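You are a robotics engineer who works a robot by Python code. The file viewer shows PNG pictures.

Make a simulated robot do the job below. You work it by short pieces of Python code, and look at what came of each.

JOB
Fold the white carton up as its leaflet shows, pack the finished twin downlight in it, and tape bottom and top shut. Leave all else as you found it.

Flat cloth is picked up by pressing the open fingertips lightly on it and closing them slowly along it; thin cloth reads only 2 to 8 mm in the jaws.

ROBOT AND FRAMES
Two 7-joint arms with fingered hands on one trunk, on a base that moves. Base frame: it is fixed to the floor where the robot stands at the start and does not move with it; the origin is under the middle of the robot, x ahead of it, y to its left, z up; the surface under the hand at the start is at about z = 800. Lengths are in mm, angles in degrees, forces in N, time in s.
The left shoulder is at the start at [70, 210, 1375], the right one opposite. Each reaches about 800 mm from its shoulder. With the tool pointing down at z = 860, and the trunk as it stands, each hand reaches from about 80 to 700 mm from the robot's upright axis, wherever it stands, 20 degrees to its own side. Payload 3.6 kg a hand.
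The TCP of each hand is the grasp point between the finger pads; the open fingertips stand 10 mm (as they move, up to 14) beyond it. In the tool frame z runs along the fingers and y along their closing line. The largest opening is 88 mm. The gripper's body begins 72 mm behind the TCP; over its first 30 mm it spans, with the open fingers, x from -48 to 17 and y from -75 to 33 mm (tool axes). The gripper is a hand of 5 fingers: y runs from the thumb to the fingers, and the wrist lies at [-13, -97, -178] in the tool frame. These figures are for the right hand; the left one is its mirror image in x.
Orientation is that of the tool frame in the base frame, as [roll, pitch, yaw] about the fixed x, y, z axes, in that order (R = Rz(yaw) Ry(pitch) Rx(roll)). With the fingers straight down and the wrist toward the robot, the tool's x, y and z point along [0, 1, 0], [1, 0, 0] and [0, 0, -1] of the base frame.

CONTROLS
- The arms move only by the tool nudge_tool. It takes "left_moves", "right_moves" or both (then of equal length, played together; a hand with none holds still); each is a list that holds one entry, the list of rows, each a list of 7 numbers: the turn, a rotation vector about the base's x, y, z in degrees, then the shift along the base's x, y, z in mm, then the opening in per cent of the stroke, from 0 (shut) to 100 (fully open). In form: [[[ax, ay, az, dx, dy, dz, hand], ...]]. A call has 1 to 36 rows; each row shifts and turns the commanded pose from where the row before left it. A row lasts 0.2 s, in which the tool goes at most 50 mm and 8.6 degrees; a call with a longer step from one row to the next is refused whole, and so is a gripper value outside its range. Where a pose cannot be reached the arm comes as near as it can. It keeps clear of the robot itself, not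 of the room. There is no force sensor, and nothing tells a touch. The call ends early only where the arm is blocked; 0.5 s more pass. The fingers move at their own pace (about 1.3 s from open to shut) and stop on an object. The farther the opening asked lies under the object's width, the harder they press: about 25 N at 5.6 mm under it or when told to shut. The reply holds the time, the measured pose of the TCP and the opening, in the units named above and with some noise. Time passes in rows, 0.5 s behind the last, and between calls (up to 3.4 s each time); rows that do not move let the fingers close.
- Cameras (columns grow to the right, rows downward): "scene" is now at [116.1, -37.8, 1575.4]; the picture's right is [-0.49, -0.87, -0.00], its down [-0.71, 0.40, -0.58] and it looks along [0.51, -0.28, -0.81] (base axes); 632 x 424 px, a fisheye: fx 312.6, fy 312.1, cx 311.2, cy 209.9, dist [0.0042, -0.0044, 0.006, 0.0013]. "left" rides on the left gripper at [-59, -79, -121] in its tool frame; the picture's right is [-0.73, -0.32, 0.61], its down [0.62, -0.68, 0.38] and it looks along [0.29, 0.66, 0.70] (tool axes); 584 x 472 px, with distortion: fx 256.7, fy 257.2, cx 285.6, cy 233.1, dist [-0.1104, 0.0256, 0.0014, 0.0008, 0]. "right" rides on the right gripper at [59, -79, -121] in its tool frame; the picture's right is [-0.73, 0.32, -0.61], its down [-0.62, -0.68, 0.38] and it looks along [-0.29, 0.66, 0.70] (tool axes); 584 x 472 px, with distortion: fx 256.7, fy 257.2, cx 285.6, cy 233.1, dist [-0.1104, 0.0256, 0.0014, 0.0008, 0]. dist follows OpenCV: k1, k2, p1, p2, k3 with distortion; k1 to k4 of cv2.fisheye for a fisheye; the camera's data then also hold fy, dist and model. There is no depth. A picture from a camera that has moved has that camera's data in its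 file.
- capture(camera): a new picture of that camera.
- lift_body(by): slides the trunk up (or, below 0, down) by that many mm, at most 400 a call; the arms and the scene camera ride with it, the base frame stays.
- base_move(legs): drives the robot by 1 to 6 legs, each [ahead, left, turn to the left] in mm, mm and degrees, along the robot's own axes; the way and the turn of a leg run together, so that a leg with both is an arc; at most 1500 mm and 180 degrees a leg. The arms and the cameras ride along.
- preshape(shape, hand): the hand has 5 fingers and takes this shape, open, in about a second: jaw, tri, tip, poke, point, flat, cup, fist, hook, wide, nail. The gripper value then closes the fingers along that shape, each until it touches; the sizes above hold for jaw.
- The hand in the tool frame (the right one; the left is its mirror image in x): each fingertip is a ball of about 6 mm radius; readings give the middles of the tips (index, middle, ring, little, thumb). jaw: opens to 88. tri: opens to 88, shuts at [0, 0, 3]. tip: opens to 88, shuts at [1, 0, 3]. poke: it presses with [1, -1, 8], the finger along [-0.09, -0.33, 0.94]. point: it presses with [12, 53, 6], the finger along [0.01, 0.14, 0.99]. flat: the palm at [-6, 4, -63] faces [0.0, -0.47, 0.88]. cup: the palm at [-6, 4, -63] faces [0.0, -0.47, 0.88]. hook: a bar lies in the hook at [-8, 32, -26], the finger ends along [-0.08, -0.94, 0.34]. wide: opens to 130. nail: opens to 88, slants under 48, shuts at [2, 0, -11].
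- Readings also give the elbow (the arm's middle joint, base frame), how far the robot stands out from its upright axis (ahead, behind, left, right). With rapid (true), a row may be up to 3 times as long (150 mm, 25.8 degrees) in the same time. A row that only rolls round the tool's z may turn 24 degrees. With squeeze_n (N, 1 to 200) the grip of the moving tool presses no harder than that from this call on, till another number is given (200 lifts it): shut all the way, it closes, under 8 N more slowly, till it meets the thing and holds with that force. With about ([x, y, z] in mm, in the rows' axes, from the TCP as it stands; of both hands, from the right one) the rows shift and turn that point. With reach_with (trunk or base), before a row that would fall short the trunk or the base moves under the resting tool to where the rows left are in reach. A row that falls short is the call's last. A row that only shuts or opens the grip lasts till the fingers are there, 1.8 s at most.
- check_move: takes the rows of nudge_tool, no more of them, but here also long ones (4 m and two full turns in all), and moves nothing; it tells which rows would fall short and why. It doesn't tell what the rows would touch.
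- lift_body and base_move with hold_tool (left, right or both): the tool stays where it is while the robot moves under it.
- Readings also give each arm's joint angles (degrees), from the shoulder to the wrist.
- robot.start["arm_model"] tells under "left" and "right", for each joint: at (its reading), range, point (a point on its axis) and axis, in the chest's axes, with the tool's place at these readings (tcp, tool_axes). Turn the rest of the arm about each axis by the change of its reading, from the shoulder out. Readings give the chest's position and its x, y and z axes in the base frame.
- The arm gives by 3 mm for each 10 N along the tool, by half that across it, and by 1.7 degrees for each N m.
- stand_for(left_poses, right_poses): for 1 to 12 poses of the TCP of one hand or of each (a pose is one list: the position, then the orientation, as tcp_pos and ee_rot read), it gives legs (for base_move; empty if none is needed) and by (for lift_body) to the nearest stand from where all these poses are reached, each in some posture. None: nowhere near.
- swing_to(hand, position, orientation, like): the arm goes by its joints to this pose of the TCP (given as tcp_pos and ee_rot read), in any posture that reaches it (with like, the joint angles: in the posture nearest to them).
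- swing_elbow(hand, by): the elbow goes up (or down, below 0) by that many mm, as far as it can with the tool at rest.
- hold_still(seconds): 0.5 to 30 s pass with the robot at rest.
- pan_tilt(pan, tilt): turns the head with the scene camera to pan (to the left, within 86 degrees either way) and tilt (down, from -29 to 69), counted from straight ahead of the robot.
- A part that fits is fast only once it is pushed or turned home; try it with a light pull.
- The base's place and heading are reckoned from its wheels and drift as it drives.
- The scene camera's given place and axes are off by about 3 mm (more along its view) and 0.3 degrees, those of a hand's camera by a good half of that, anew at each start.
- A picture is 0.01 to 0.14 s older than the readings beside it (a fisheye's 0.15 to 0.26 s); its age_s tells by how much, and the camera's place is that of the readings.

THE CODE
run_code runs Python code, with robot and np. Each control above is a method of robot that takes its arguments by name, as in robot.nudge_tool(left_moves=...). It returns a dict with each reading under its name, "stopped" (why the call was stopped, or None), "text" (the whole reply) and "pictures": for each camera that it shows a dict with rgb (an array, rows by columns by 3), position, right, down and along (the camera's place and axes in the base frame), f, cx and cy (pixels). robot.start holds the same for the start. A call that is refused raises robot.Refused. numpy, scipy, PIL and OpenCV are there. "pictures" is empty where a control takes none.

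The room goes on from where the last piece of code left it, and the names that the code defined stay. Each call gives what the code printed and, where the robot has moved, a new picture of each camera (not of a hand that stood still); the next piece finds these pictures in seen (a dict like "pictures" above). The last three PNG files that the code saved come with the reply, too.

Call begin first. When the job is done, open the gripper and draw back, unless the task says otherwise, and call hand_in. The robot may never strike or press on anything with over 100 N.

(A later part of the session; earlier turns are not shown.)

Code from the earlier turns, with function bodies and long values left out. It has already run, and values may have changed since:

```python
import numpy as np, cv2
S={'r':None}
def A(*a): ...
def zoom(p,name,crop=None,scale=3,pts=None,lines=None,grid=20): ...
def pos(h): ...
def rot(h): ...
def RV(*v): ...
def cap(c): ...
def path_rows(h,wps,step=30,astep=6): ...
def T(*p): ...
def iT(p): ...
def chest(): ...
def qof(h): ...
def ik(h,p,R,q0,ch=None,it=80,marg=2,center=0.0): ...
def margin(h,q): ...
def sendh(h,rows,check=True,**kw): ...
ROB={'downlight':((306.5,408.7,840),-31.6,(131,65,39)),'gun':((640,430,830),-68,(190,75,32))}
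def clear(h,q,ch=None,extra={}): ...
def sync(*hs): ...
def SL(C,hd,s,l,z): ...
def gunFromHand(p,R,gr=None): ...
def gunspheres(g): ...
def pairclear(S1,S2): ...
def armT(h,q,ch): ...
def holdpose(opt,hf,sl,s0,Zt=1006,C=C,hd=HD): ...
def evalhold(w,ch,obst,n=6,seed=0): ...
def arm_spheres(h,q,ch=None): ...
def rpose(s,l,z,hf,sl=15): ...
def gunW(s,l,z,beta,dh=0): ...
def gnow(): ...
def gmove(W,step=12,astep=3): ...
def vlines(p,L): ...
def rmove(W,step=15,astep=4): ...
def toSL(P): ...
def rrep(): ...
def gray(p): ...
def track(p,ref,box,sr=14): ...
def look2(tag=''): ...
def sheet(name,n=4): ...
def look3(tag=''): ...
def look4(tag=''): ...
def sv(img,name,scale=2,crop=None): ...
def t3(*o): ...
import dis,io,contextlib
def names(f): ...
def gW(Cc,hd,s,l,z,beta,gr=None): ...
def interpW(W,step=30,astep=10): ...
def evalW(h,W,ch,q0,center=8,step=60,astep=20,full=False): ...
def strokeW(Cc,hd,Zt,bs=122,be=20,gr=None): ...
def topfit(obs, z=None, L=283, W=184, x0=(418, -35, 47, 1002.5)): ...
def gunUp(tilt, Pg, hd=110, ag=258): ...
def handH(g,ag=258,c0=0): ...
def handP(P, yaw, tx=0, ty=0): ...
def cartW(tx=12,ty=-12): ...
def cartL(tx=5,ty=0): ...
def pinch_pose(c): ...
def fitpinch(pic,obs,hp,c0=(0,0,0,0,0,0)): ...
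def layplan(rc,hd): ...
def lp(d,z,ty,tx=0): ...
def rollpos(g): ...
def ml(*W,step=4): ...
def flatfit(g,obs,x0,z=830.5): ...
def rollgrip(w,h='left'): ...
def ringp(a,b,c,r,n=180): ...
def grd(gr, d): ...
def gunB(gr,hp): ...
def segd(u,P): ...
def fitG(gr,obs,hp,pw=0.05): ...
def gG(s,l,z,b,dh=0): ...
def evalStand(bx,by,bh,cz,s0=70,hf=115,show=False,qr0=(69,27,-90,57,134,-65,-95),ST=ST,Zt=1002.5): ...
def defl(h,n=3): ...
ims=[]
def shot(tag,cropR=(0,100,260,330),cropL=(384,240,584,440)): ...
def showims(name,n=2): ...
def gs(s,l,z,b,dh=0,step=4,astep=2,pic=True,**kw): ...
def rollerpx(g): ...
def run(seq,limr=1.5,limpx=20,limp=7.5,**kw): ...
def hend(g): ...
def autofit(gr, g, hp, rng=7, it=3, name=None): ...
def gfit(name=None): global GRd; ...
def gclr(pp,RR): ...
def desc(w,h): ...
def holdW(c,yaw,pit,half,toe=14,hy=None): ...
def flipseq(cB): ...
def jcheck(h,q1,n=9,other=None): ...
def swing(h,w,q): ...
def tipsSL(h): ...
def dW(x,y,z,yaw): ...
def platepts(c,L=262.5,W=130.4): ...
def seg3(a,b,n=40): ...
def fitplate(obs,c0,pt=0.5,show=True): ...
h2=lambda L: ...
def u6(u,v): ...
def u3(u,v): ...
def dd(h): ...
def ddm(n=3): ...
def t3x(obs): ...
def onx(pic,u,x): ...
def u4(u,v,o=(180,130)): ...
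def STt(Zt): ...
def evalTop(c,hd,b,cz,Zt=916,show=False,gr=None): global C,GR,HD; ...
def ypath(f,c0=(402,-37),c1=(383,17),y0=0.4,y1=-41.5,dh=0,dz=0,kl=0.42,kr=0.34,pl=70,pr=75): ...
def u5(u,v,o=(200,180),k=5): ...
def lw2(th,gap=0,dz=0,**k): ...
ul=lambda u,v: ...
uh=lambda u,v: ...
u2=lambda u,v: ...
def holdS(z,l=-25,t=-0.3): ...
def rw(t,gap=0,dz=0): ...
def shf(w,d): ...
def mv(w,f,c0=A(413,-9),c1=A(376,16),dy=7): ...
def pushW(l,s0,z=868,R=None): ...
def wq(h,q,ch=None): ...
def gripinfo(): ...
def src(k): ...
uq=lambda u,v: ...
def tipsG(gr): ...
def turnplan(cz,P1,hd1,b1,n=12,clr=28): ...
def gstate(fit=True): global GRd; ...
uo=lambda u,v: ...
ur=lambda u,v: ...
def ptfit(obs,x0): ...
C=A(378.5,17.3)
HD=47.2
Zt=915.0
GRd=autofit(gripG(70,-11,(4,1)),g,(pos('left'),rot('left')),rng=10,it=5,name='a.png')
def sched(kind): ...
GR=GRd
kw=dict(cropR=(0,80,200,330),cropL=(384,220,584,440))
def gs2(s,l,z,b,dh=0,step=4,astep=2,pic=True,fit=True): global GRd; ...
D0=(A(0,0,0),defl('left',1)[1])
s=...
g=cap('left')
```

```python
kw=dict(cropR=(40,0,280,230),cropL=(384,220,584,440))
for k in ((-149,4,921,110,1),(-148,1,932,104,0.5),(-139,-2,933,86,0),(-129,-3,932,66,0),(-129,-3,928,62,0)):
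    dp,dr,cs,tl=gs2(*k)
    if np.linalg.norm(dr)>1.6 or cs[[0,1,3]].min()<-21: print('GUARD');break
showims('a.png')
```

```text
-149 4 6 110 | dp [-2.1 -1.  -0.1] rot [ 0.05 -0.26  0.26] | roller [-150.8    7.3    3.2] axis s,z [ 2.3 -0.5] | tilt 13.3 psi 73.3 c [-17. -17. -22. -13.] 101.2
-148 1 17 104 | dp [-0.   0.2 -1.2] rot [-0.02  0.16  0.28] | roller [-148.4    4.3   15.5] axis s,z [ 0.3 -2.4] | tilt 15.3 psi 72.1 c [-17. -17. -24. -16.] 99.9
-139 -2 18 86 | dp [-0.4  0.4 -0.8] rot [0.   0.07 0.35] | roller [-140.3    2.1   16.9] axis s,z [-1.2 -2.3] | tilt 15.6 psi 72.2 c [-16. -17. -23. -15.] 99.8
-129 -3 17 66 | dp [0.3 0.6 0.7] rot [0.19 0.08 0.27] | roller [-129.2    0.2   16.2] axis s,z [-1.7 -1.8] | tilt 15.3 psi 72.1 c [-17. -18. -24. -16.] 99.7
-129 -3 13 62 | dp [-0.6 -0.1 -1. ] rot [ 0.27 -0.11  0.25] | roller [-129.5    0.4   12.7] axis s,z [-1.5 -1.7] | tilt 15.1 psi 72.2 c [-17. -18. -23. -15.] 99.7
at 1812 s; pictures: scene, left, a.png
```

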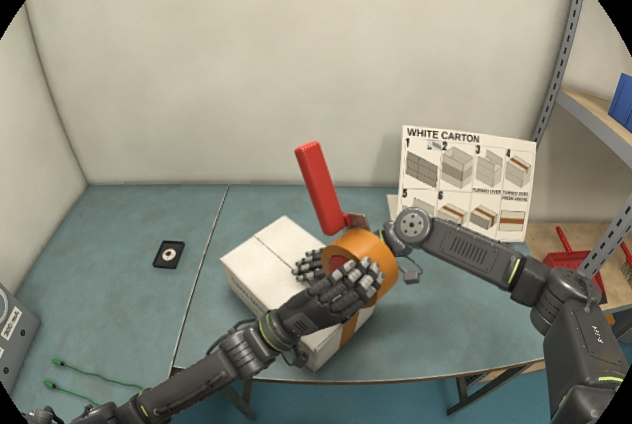

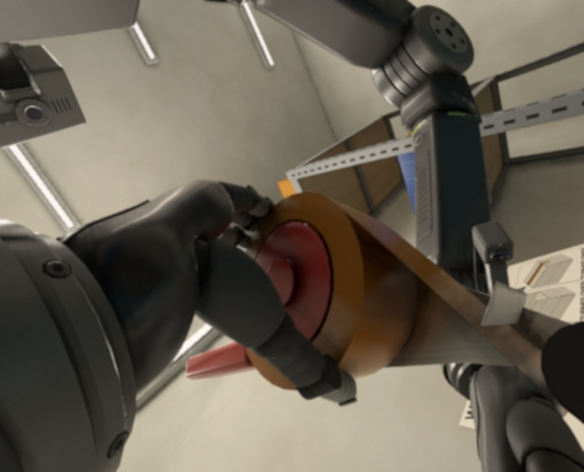

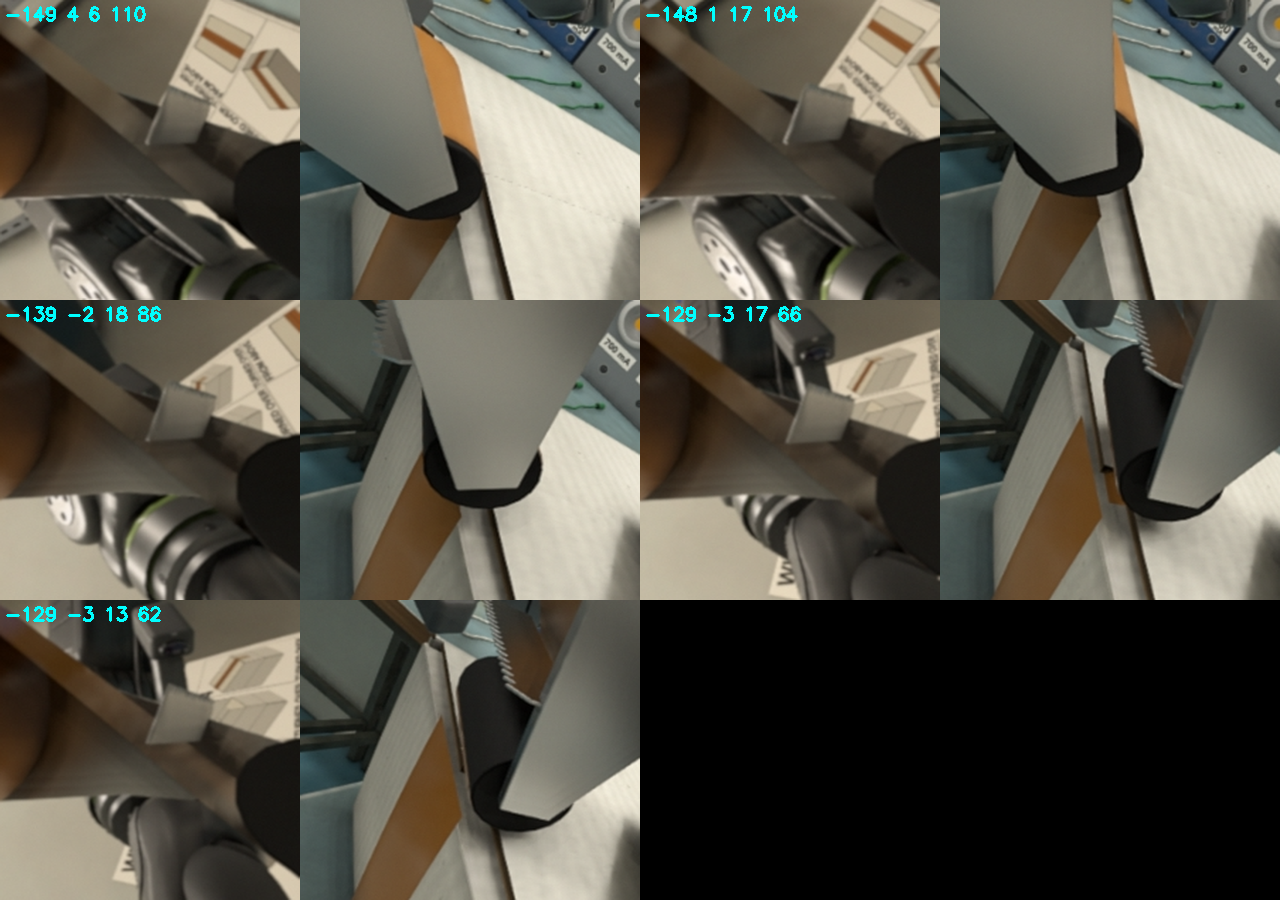

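```python
kw=dict(cropR=(80,0,320,230),cropL=(384,220,584,440))
for k in ((-129,-3,925.5,60,0),(-126,-2.5,923.5,58,0),(-116,-2,924,57,0),(-106,-2,924,56,0)):
    dp,dr,cs,tl=gs2(*k)
    if np.linalg.norm(dr)>1.6 or cs[[0,1,3]].min()<-21: print('GUARD');break
showims('a.png')
print('right clearance',round(pairclear(gunspheres(gunFromHand(pos('left'),rot('left'),GRd)),armT('right',qof('right'),chest()))))
```

```text
-129 -3 10.5 60 | dp [0.2 0.7 0.2] rot [0.33 0.31 0.31] | roller [-129.3   -0.6   11.6] axis s,z [-1.2 -1.2] | tilt 14.5 psi 71.7 c [-17. -18. -23. -15.] 99.8
-126 -2.5 8.5 58 | dp [-2.  -0.1  1.3] rot [ 0.41 -0.    0.15] | roller [-125.8   -0.9   10.8] axis s,z [-0.6 -0.6] | tilt 13.5 psi 71.7 c [-16. -17. -22. -14.] 99.8
-116 -2 9 57 | dp [-0.7  0.4  0.7] rot [ 0.55 -0.03  0.26] | roller [-114.7    0.9    9.6] axis s,z [ 0.7 -2. ] | tilt 13.4 psi 71.3 c [-20. -21. -26. -15.] 99.5
-106 -2 9 56 | dp [ 0.5 -0.8  0.7] rot [0.62 0.23 0.35] | roller [-107.    -0.3   11.7] axis s,z [-0.8 -1.1] | tilt 14.1 psi 72.4 c [-16. -18. -23. -15.] 100.1
right clearance 17
at 1817 s; pictures: scene, left, a.png
```

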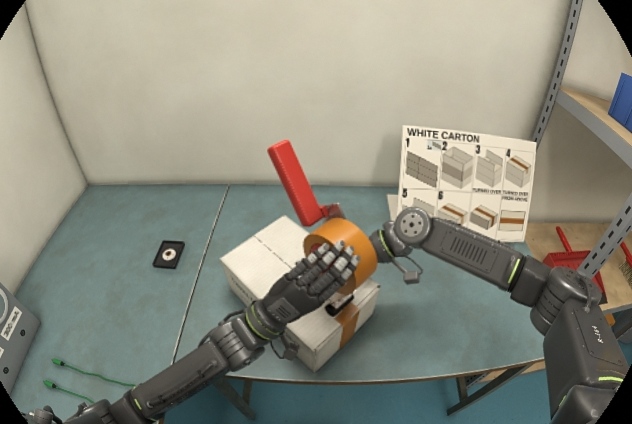

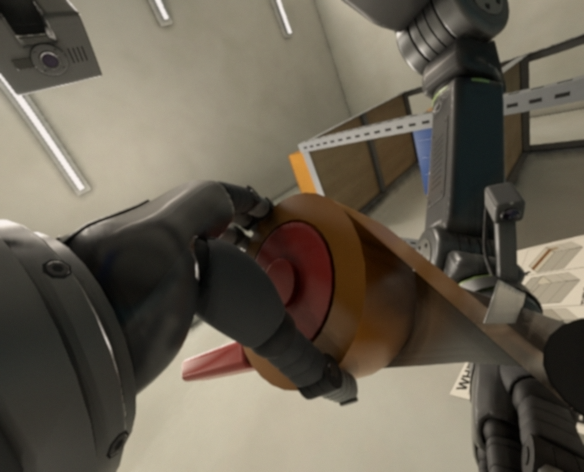

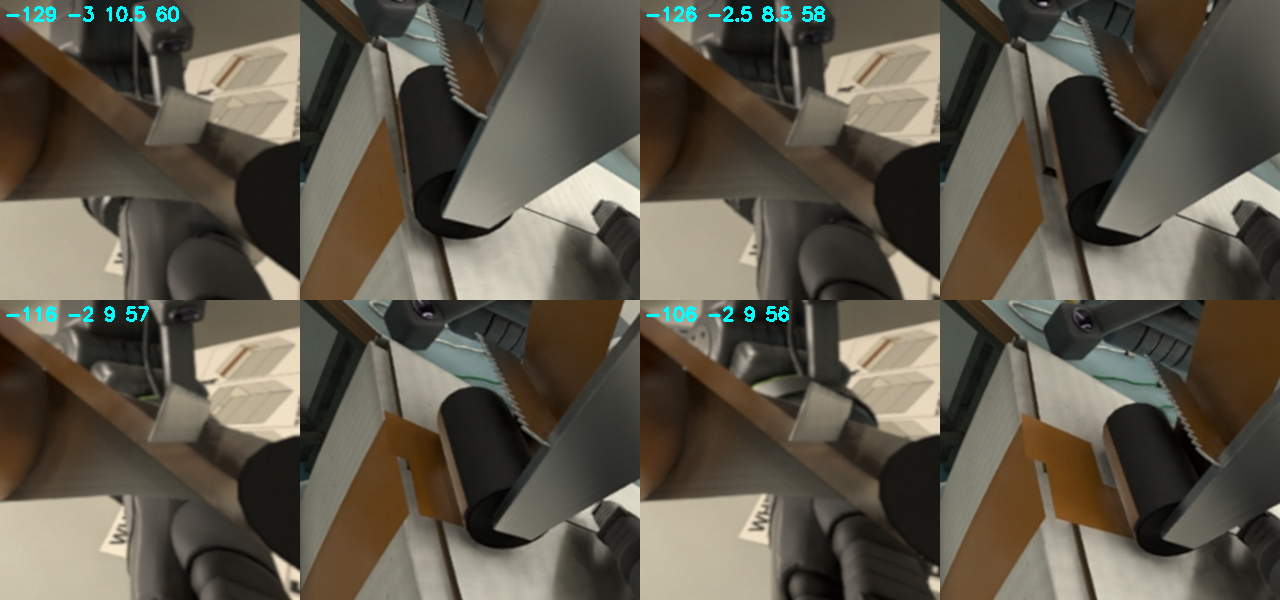

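```python
def pivot(gr,deg):
    o,R=gr; ax=A(np.cos(np.radians(68)),np.sin(np.radians(68)),0); P=A(106.7,59.6,-17); Rd=RV(*(ax*deg))
    return P+Rd@(o-P),Rd@R
def tiltof(gr): return np.degrees(np.arcsin(-gr[1][2,0]))
print(tiltof(GR),tiltof(GRd),tiltof(pivot(GRd,-3)))
sg=-1 if tiltof(pivot(GRd,-3))<tiltof(GRd) else 1
GRb=GRd
for dg,z in ((3,924),(5.5,923.5),(8,923.5)):
    GR=pivot(GRb,sg*dg)
    dp,dr,cs,tl=gs2(-107,0,z,56,0,step=3,astep=1)
    print('   target tilt %.1f'%tiltof(GR))
    if np.linalg.norm(dr)>1.6 or cs[[0,1,3]].min()<-22: print('GUARD');break
showims('a.png')
gr_=cap('right'); sv(gr_,'b.png',5,crop=(100,40,300,220))
```

```text
12.472459850519762 14.075505987628823 11.082428498776752
-107 0 9 56 | dp [-0.2  0.3  3.7] rot [0.11 0.28 0.63] | roller [-107.8    2.6   10.7] axis s,z [ 1.1 -1.8] | tilt 12.1 psi 73.0 c [-20. -21. -25. -15.] 100.2
   target tilt 11.1
-107 0 8.5 56 | dp [-0.5  0.6  3.9] rot [ 0.08 -0.01  0.17] | roller [-107.2    1.2   10.2] axis s,z [-1.9 -0.5] | tilt 10.8 psi 72.2 c [-18. -18. -22. -17.] 100.2
   target tilt 8.6
-107 0 8.5 56 | dp [ 0.1 -0.8  2.7] rot [-0.16  0.3   0.46] | roller [-104.8    3.5   10.3] axis s,z [-2.6 -1.2] | tilt 9.7 psi 71.5 c [-16. -16. -20. -14.] 100.7
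   target tilt 6.1
at 1820 s; pictures: scene, left, a.png, b.png
```

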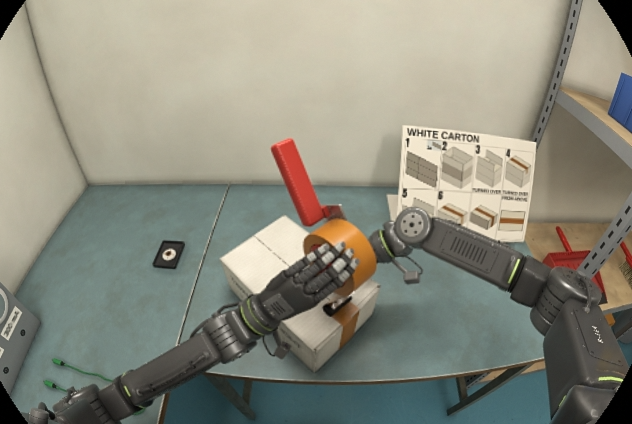

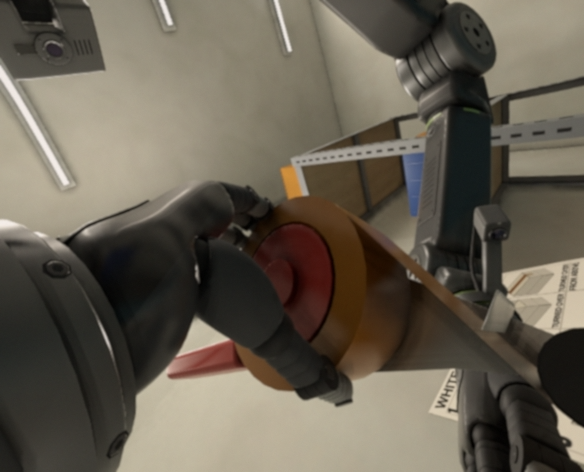

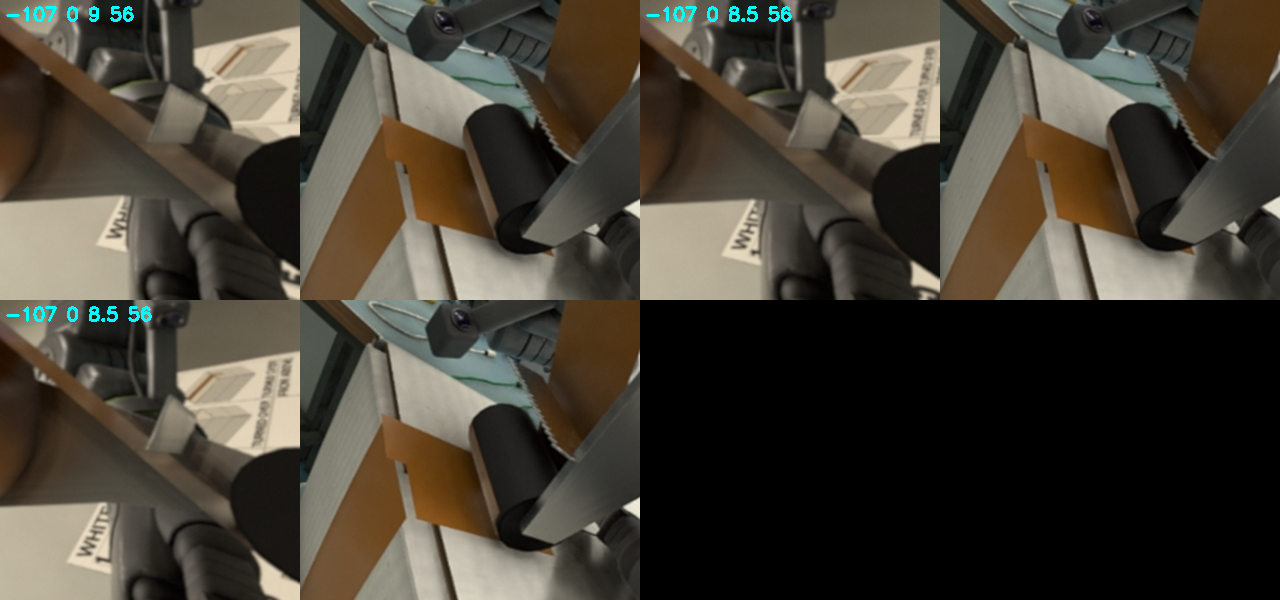

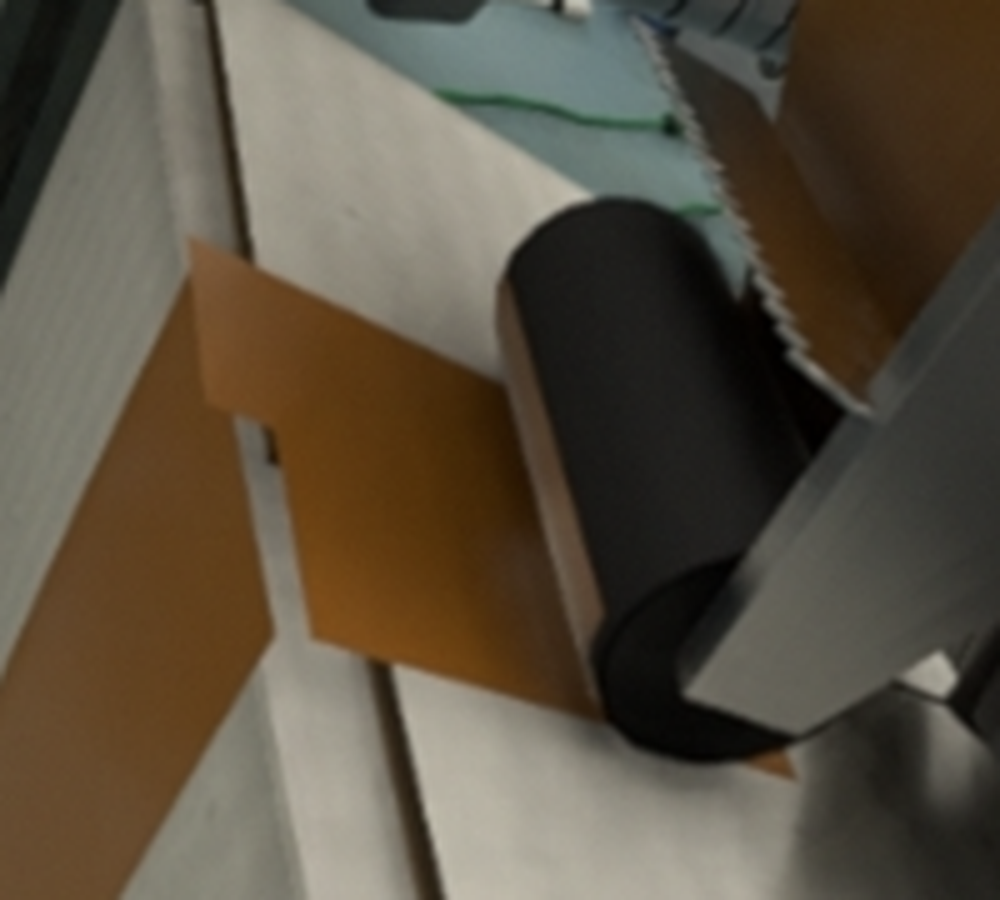

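```python
GR=pivot(GRd,sg*0.5)
gs2(-106,1,924,56,0,step=3,astep=1,pic=False)
rmove([(0,5,Zt+24,95,14)],step=6); rmove([(15,-64,Zt+24,98,20)],step=10); rmove([(15,-64,Zt-2.5,98,20)],step=5); print(dd('right'))
kw=dict(cropR=(60,0,380,290),cropL=(384,220,584,440))
for k in ((-92,1,924,56,0),(-76,1,924,55,0),(-60,1,924,55,0),(-44,1,924,54,0)):
    dp,dr,cs,tl=gs2(*k,step=4)
    if np.linalg.norm(dr)>1.6 or cs[[0,1,3]].min()<-22: print('GUARD');break
showims('a.png')
print('right clearance',round(pairclear(gunspheres(gunFromHand(pos('left'),rot('left'),GRd)),armT('right',qof('right'),chest()))))
```

```text
-106 1 9 56 | dp [ 0.2 -0.5  2. ] rot [ 0.49  0.22 -0.05] | roller [-107.1    1.1   10.8] axis s,z [-1.4 -0.7] | tilt 10.7 psi 71.8 c [-16. -16. -21. -16.] 100.8
Rtips [[-16.0, 12.7, 943.2], [3.1, 4.6, 936.7], [12.1, -13.0, 940.8], [13.1, -39.4, 946.6], [-60.0, -0.6, 949.8]] [ 66  38 -81  88 115 -52 -63] armclr 9
Rtips [[-1.6, -57.9, 943.1], [16.9, -64.2, 938.6], [27.1, -81.7, 942.5], [29.9, -107.5, 950.0], [-44.8, -72.2, 955.2]] [ 71  31 -78  68 117 -67 -73] armclr 42
Rtips [[-1.0, -57.4, 919.7], [20.2, -62.5, 917.8], [29.7, -81.2, 918.4], [31.0, -107.6, 925.2], [-43.7, -72.4, 930.1]] [ 68  29 -78  64 117 -66 -76] armclr 53
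(array([1.4, 1.5, 1. ]), array([ 1. , -0.1, -0.2]))
-92 1 9 56 | dp [-2.1  0.3  1.6] rot [0.31 0.69 0.19] | roller [-96.6   2.2  10.1] axis s,z [-1.6 -0.8] | tilt 11.3 psi 72.1 c [-17. -17. -21. -15.] 100.7
-76 1 9 55 | dp [-1.3  0.4  1. ] rot [0.33 0.   0.05] | roller [-80.5   3.2   9.5] axis s,z [-2.4 -1.3] | tilt 12.1 psi 72.9 c [-17. -17. -22. -15.] 100.7
-60 1 9 55 | dp [ 0.9 -0.5  1. ] rot [0.25 0.39 0.05] | roller [-64.3   2.1  10.7] axis s,z [-2.1 -0.7] | tilt 11.6 psi 72.6 c [-16. -16. -20. -15.] 100.6
-44 1 9 54 | dp [-0.5  0.5  2.3] rot [0.3  0.01 0.57] | roller [-48.1   4.3  10.7] axis s,z [-1.8 -1.3] | tilt 12.0 psi 72.8 c [-15. -16. -21. -15.] 99.6
right clearance 35
at 1833 s; pictures: scene, right, left, a.png
```

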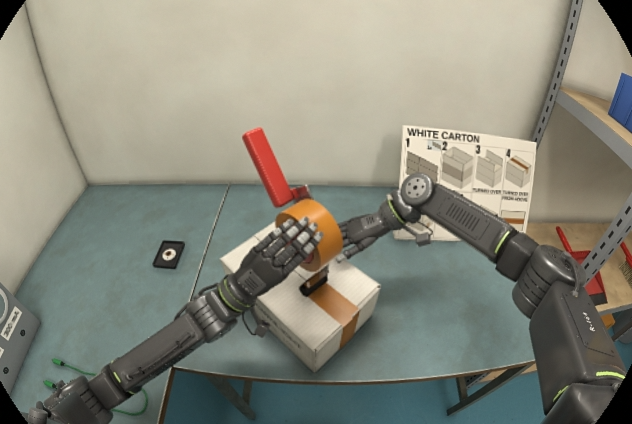

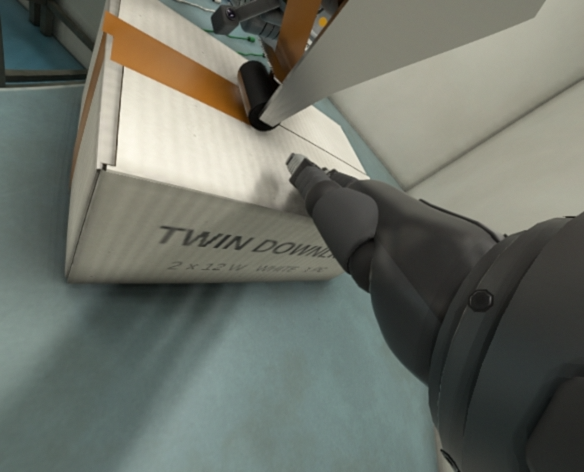

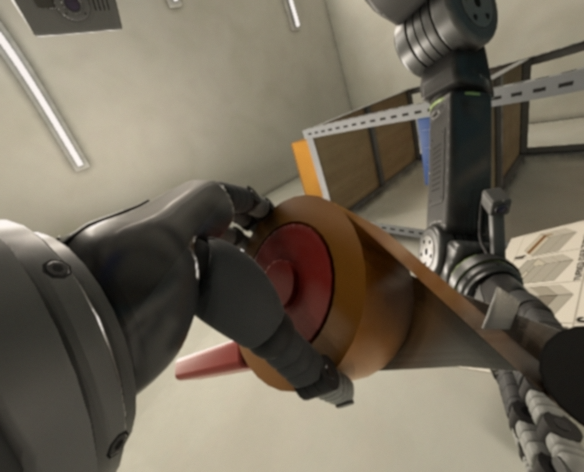

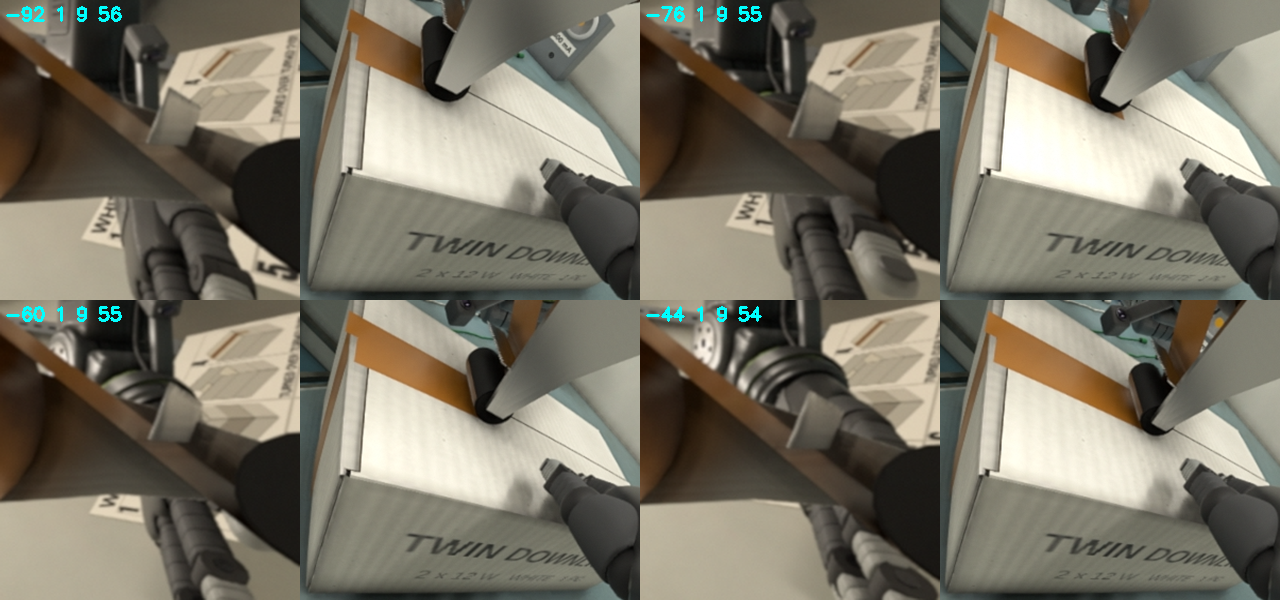

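```python
kw=dict(cropR=(160,0,440,255),cropL=(384,220,584,440))
for i,k in enumerate(((-24,0,924,54,0),(-4,0,924,54,0),(16,-0.5,924,53,0),(36,-1,924,53,0),(56,-1,924,52,0),(76,-1,924,51,0))):
    dp,dr,cs,tl=gs2(*k,step=4,pic=(i%3==2 or i==0 or i==3))
    if np.linalg.norm(dr)>1.6 or cs[[0,1,3]].min()<-22: print('GUARD');break
showims('a.png')
gh=cap('scene'); sv(gh,'b.png',5,crop=(200,180,400,380))
```

```text
-24 0 9 54 | dp [ 0.4 -1.3  2.7] rot [0.3  0.42 0.32] | roller [-29.5   1.   10.8] axis s,z [-2.4 -1. ] | tilt 12.2 psi 72.8 c [-15. -16. -20. -16.] 99.9
-4 0 9 54 | dp [-1.   0.1  1.9] rot [0.22 0.41 0.27] | roller [-7.9  1.  10.8] axis s,z [-2.3 -1. ] | tilt 12.1 psi 73.1 c [-16. -17. -22. -17.] 99.8
16 -0.5 9 53 | dp [-0.3 -0.3  1.6] rot [0.26 0.03 0.28] | roller [14.1 -0.3 10.5] axis s,z [-1.8 -0.7] | tilt 11.5 psi 72.3 c [-16. -17. -21. -16.] 99.8
36 -1 9 53 | dp [-0.8 -0.8  0.7] rot [0.26 0.03 0.28] | roller [32.2 -0.4 10.5] axis s,z [-2.2 -0.9] | tilt 11.9 psi 72.7 c [-15. -16. -21. -17.] 99.9
56 -1 9 52 | dp [-0.5 -1.2  1.1] rot [0.44 0.29 0.36] | roller [51.9 -1.2  9.2] axis s,z [-2.  -1.1] | tilt 11.8 psi 72.5 c [-17. -17. -23. -17.] 99.9
76 -1 9 51 | dp [-1.1 -2.4 -0.1] rot [0.34 0.28 0.11] | roller [71.2 -1.8  9.7] axis s,z [-2.5 -0.6] | tilt 11.9 psi 72.6 c [-15. -16. -21. -16.] 99.9
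at 1844 s; pictures: scene, left, a.png, b.png
```

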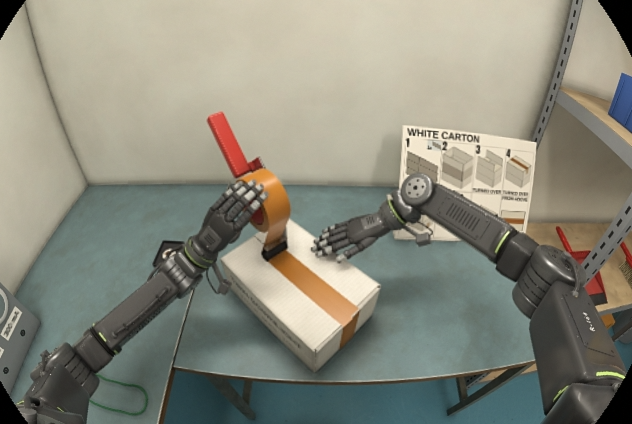

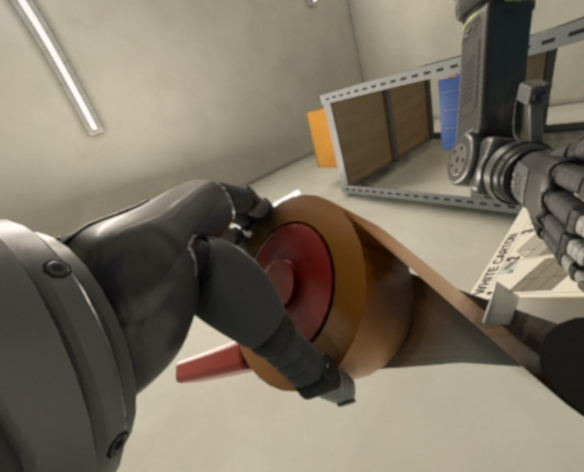

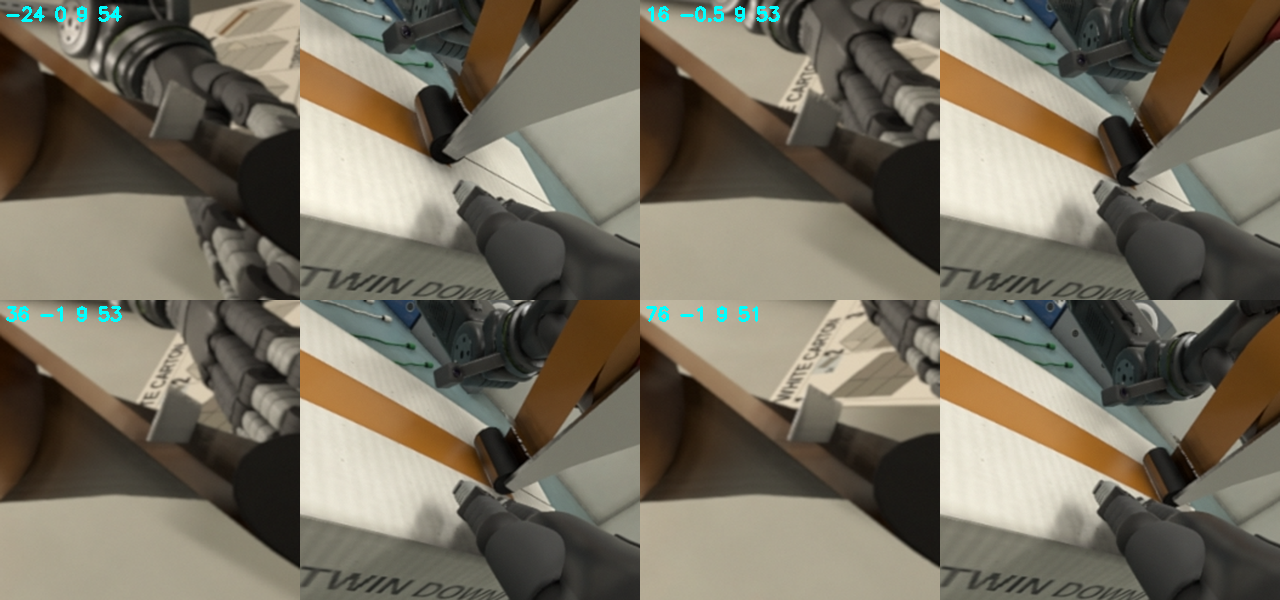

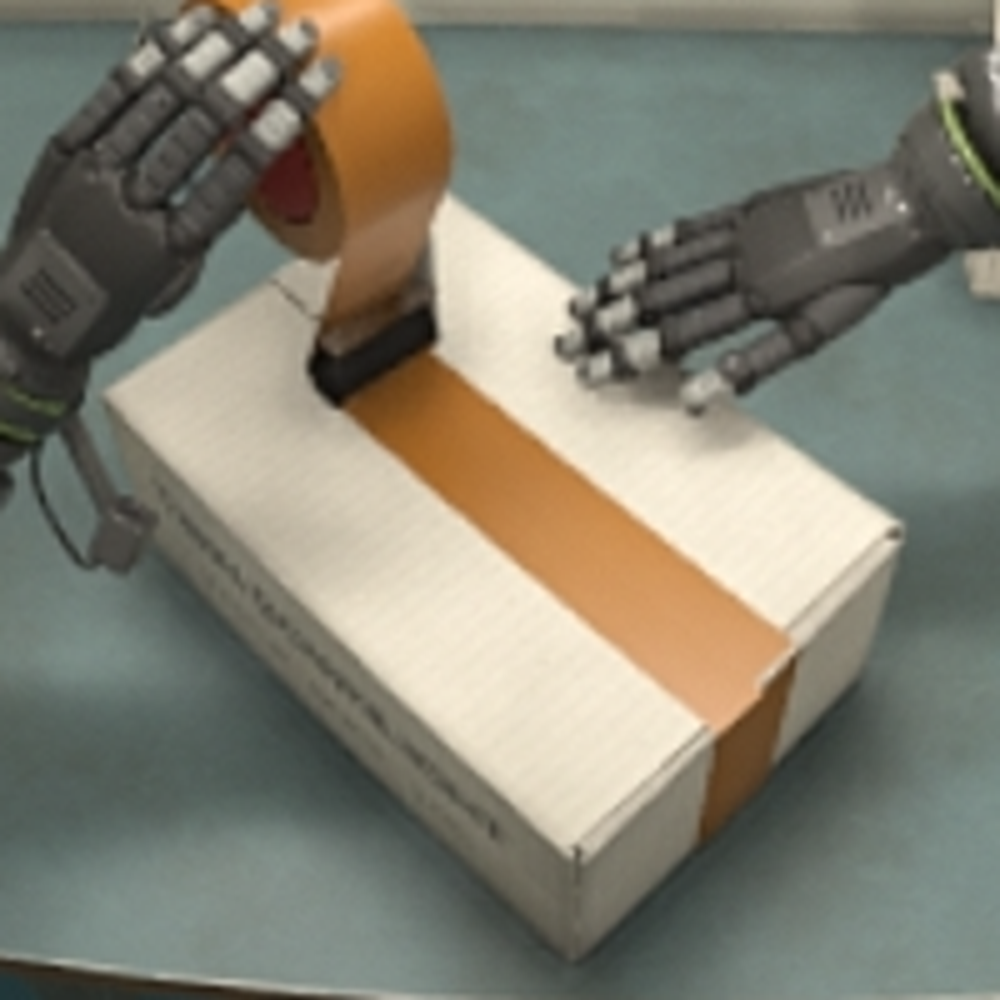

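```python
uo=lambda u,v:u5(u,v,(200,180),5)
x0=topfit([(gh,[uo(577,851),uo(102,401),None,uo(906,530)])],z=908,L=283,W=184,x0=(380,15,47,910))
print('shift since start (s,l)',np.round((RV(0,0,-HD)@A(x0[0]-384.2,x0[1]-18.3,0))[:2],1))
kw=dict(cropR=(260,40,480,240),cropL=(384,220,584,440))
for i,k in enumerate(((96,0,923.5,50,0),(116,0,923.5,48,0),(130,0,923.5,46,0),(141,0,923.5,45,0))):
    dp,dr,cs,tl=gs2(*k,step=4)
    if np.linalg.norm(dr)>1.6 or cs[[0,1,3]].min()<-22: print('GUARD');break
showims('a.png')
ROB['carton']=((*SL(C,HD,4,0,0)[:2],858.5),HD,(142,92.5,56.5))
q=qof('left')
for s,z,b in ((152,Zt+11,44),(169,Zt+10,35),(173,Zt-2,27),(170,Zt-15,24),(154,Zt-15,24),(154,Zt-35,27),(154,Zt-56,31),(160,Zt-57,56)):
    w=gunW(s,0,z,b,2); q,e=ik('left',T(*w[0]),w[1],q,center=0); print(s,z-Zt,b,np.round(q),round(e,1),round(margin('left',q)),clear('left',q)[:3])
gh=cap('scene'); sv(gh,'b.png',5,crop=(130,130,330,330))
```

```text
top [384.   21.3  47.8 907.7] res [ 0.5  0.5 -1.  -1.1  0.3  0.1 -0.3]
shift since start (s,l) [2.1 2.2]
96 0 8.5 50 | dp [ 0.8 -2.1  1.2] rot [0.45 0.53 0.22] | roller [93.4 -0.2 10. ] axis s,z [-2.6 -0.6] | tilt 12.0 psi 72.5 c [-14. -15. -20. -16.] 99.4
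116 0 8.5 48 | dp [ 1.5 -1.3  1.2] rot [0.57 0.28 0.56] | roller [112.1  -0.9  10.5] axis s,z [-2.2 -0.7] | tilt 12.0 psi 72.3 c [-16. -17. -23. -18.] 100.0
130 0 8.5 46 | dp [-0.  -2.4  0.6] rot [0.65 0.33 0.38] | roller [125.7  -1.8  10.3] axis s,z [-2.5 -0.6] | tilt 12.1 psi 72.8 c [-17. -17. -22. -18.] 99.9
141 0 8.5 45 | dp [-0.8 -1.4  1.8] rot [0.67 0.24 0.27] | roller [136.5  -0.1  11.6] axis s,z [-2.6 -0.8] | tilt 12.2 psi 72.6 c [-17. -17. -22. -17.] 99.9
152 11.0 44 [ 34.  41. -44.  75.  21.  55.   8.] 0.0 26 [(15, 'carton', 'cam'), (94, 'tableL', 'fore'), (95, 'table', 'fore')]
169 10.0 35 [ 36.  39. -44.  68.  25.  57.  15.] 0.0 24 [(19, 'carton', 'cam'), (83, 'tableL', 'hand'), (87, 'table', 'fore')]
173 -2.0 27 [ 36.  37. -44.  62.  28.  58.  20.] 0.0 23 [(17, 'carton', 'cam'), (62, 'tableL', 'hand'), (67, 'table', 'fore')]
170 -15.0 24 [ 36.  35. -44.  59.  28.  60.  21.] 0.0 21 [(15, 'carton', 'cam'), (45, 'tableL', 'hand'), (51, 'table', 'fore')]
154 -15.0 24 [ 33.  36. -43.  64.  29.  57.  18.] 0.0 24 [(8, 'carton', 'cam'), (45, 'tableL', 'hand'), (48, 'table', 'hand')]
154 -35.0 27 [ 33.  34. -45.  60.  27.  61.  17.] 0.0 20 [(8, 'carton', 'cam'), (29, 'tableL', 'hand'), (32, 'table', 'fore')]
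154 -56.0 31 [ 34.  32. -46.  55.  24.  66.  15.] 0.0 15 [(8, 'carton', 'cam'), (12, 'tableL', 'hand'), (16, 'table', 'fore')]
160 -57.0 56 [ 35.  37. -49.  63.  13.  68.   1.] 0.0 13 [(8, 'carton', 'cam'), (38, 'tableL', 'fore'), (40, 'table', 'fore')]
at 1850 s; pictures: scene, left, a.png, b.png
```

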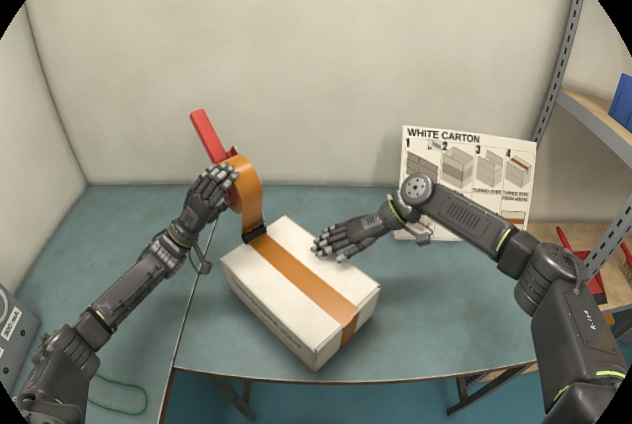

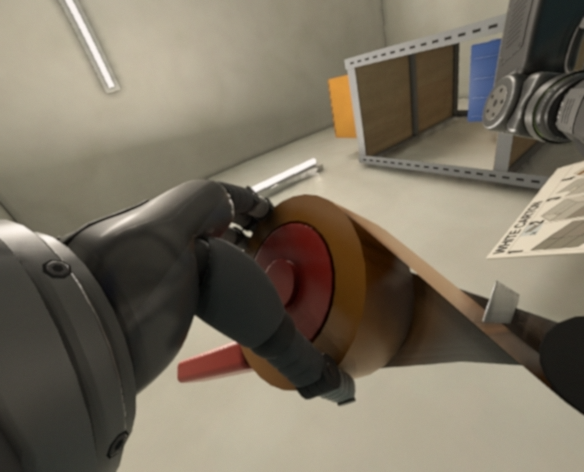

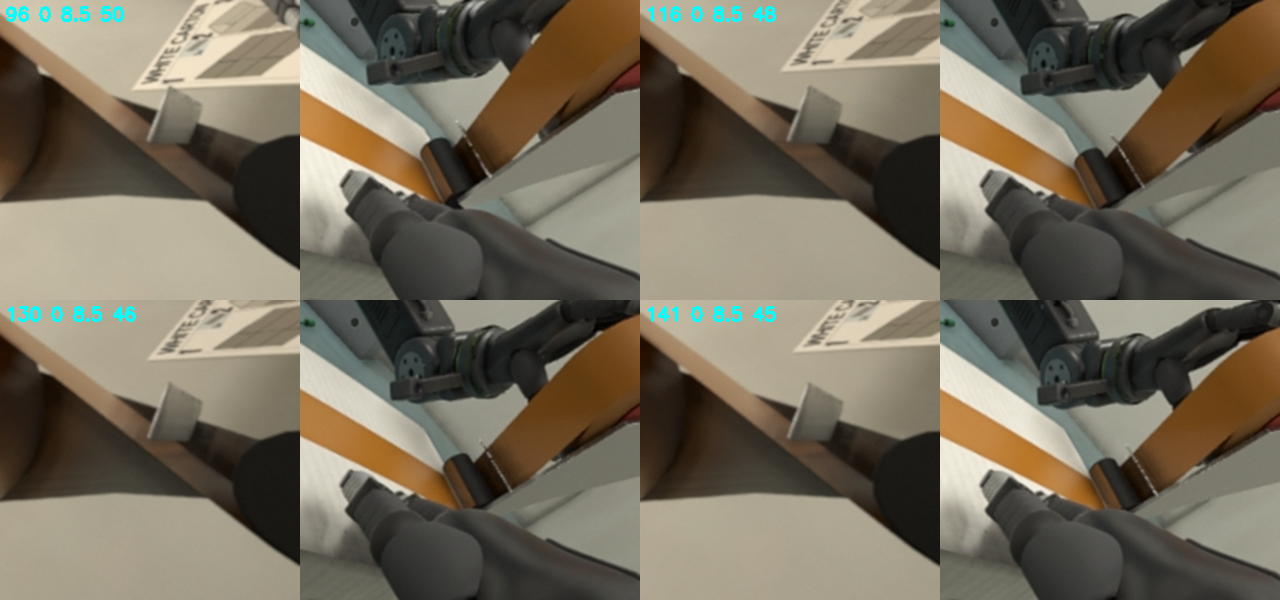

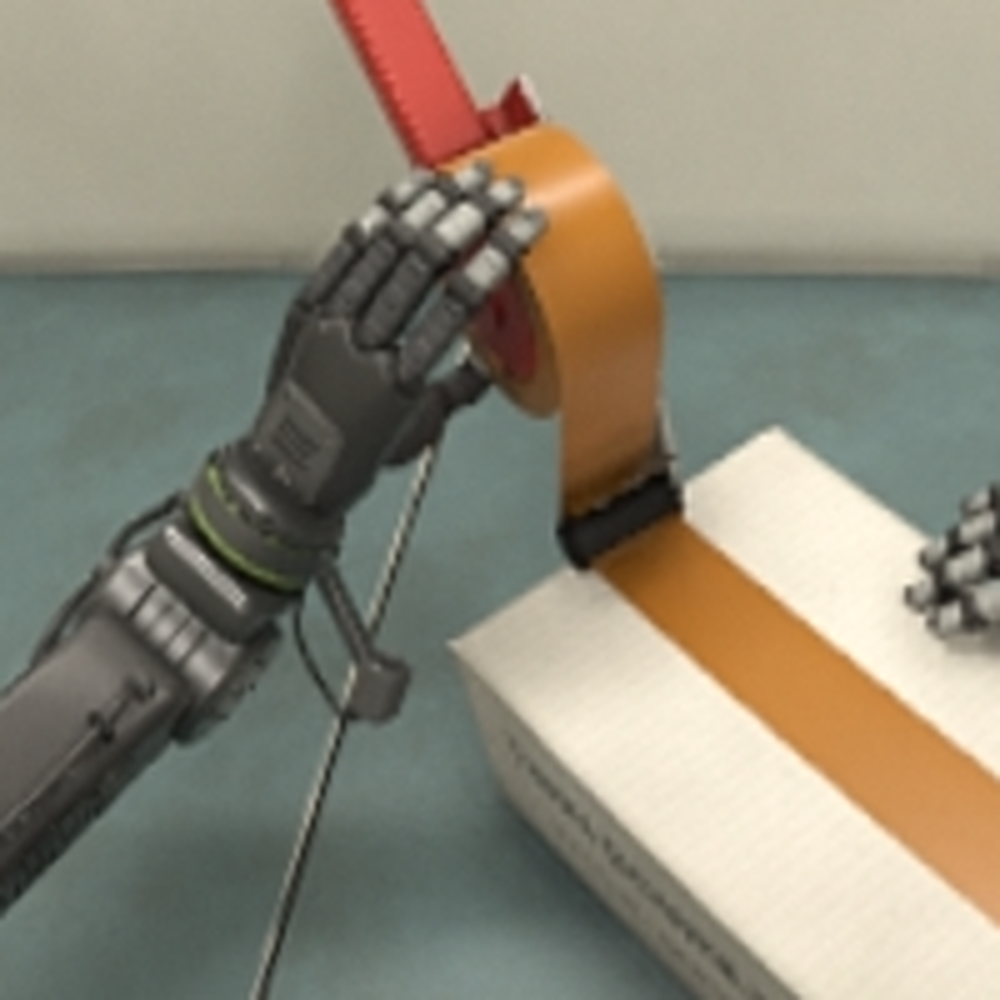

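```python
GRb=GRd
for dg in (3,6):
    GR=pivot(GRb,sg*dg)
    dp,dr,cs,tl=gs2(137,1.5,923.5,45,0,step=3,astep=1,pic=False)
GR=GRd
gs2(139,2,925,45,1,step=3,astep=1,pic=False)
for k in ((150,2,928,43,1),(167,2,927,35,1.5),(171,2,914,27,1.5),(168,2,902,24,1.5)):
    dp,dr,cs,tl=gs2(*k,step=4)
    if np.linalg.norm(dr)>1.6 or cs[[0,1,3]].min()<-22: print('GUARD');break
showims('a.png')
gh=cap('scene'); sv(gh,'b.png',5,crop=(130,130,330,330))
```

```text
137 1.5 8.5 45 | dp [ 0.2 -1.9  2.6] rot [0.7  0.12 0.62] | roller [138.7   1.1  10. ] axis s,z [-0.4 -0.6] | tilt 10.3 psi 72.7 c [-17. -17. -22. -18.] 99.9
137 1.5 8.5 45 | dp [ 0.3 -1.7  2.3] rot [0.32 0.23 0.49] | roller [137.7   3.   10.1] axis s,z [-2.5 -0.7] | tilt 9.3 psi 72.2 c [-17. -16. -21. -17.] 99.6
139 2 10 45 | dp [ 0.6 -1.2  1.5] rot [ 0.89  0.31 -0.07] | roller [137.2   4.8  11.1] axis s,z [-1.  -1.7] | tilt 11.6 psi 72.5 c [-16. -17. -22. -17.] 99.0
150 2 13 43 | dp [ 0.9 -3.4  1.6] rot [ 0.91 -0.17  0.25] | roller [148.2   6.2  13.5] axis s,z [-1.9 -2.6] | tilt 13.2 psi 72.5 c [-15. -17. -22. -16.] 99.0
167 2 12 35 | dp [-0.2 -2.8  1.6] rot [0.72 0.02 0.36] | roller [164.3   7.1  12.4] axis s,z [-1.9 -1.8] | tilt 13.5 psi 72.6 c [-15. -16. -21. -15.] 99.8
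171 2 -1 27 | dp [ 0.3 -1.7  1.7] rot [0.9  0.37 0.16] | roller [169.5   4.4  -0.1] axis s,z [-1.5 -1.3] | tilt 12.7 psi 72.5 c [-18. -19. -24. -18.] 99.8
168 2 -13 24 | dp [-1.  -1.4  0.9] rot [1.06 0.14 0.01] | roller [166.    6.9 -10.9] axis s,z [-1.9 -1.4] | tilt 12.8 psi 72.6 c [-17. -18. -22. -17.] 99.8
at 1861 s; pictures: scene, left, a.png, b.png
```

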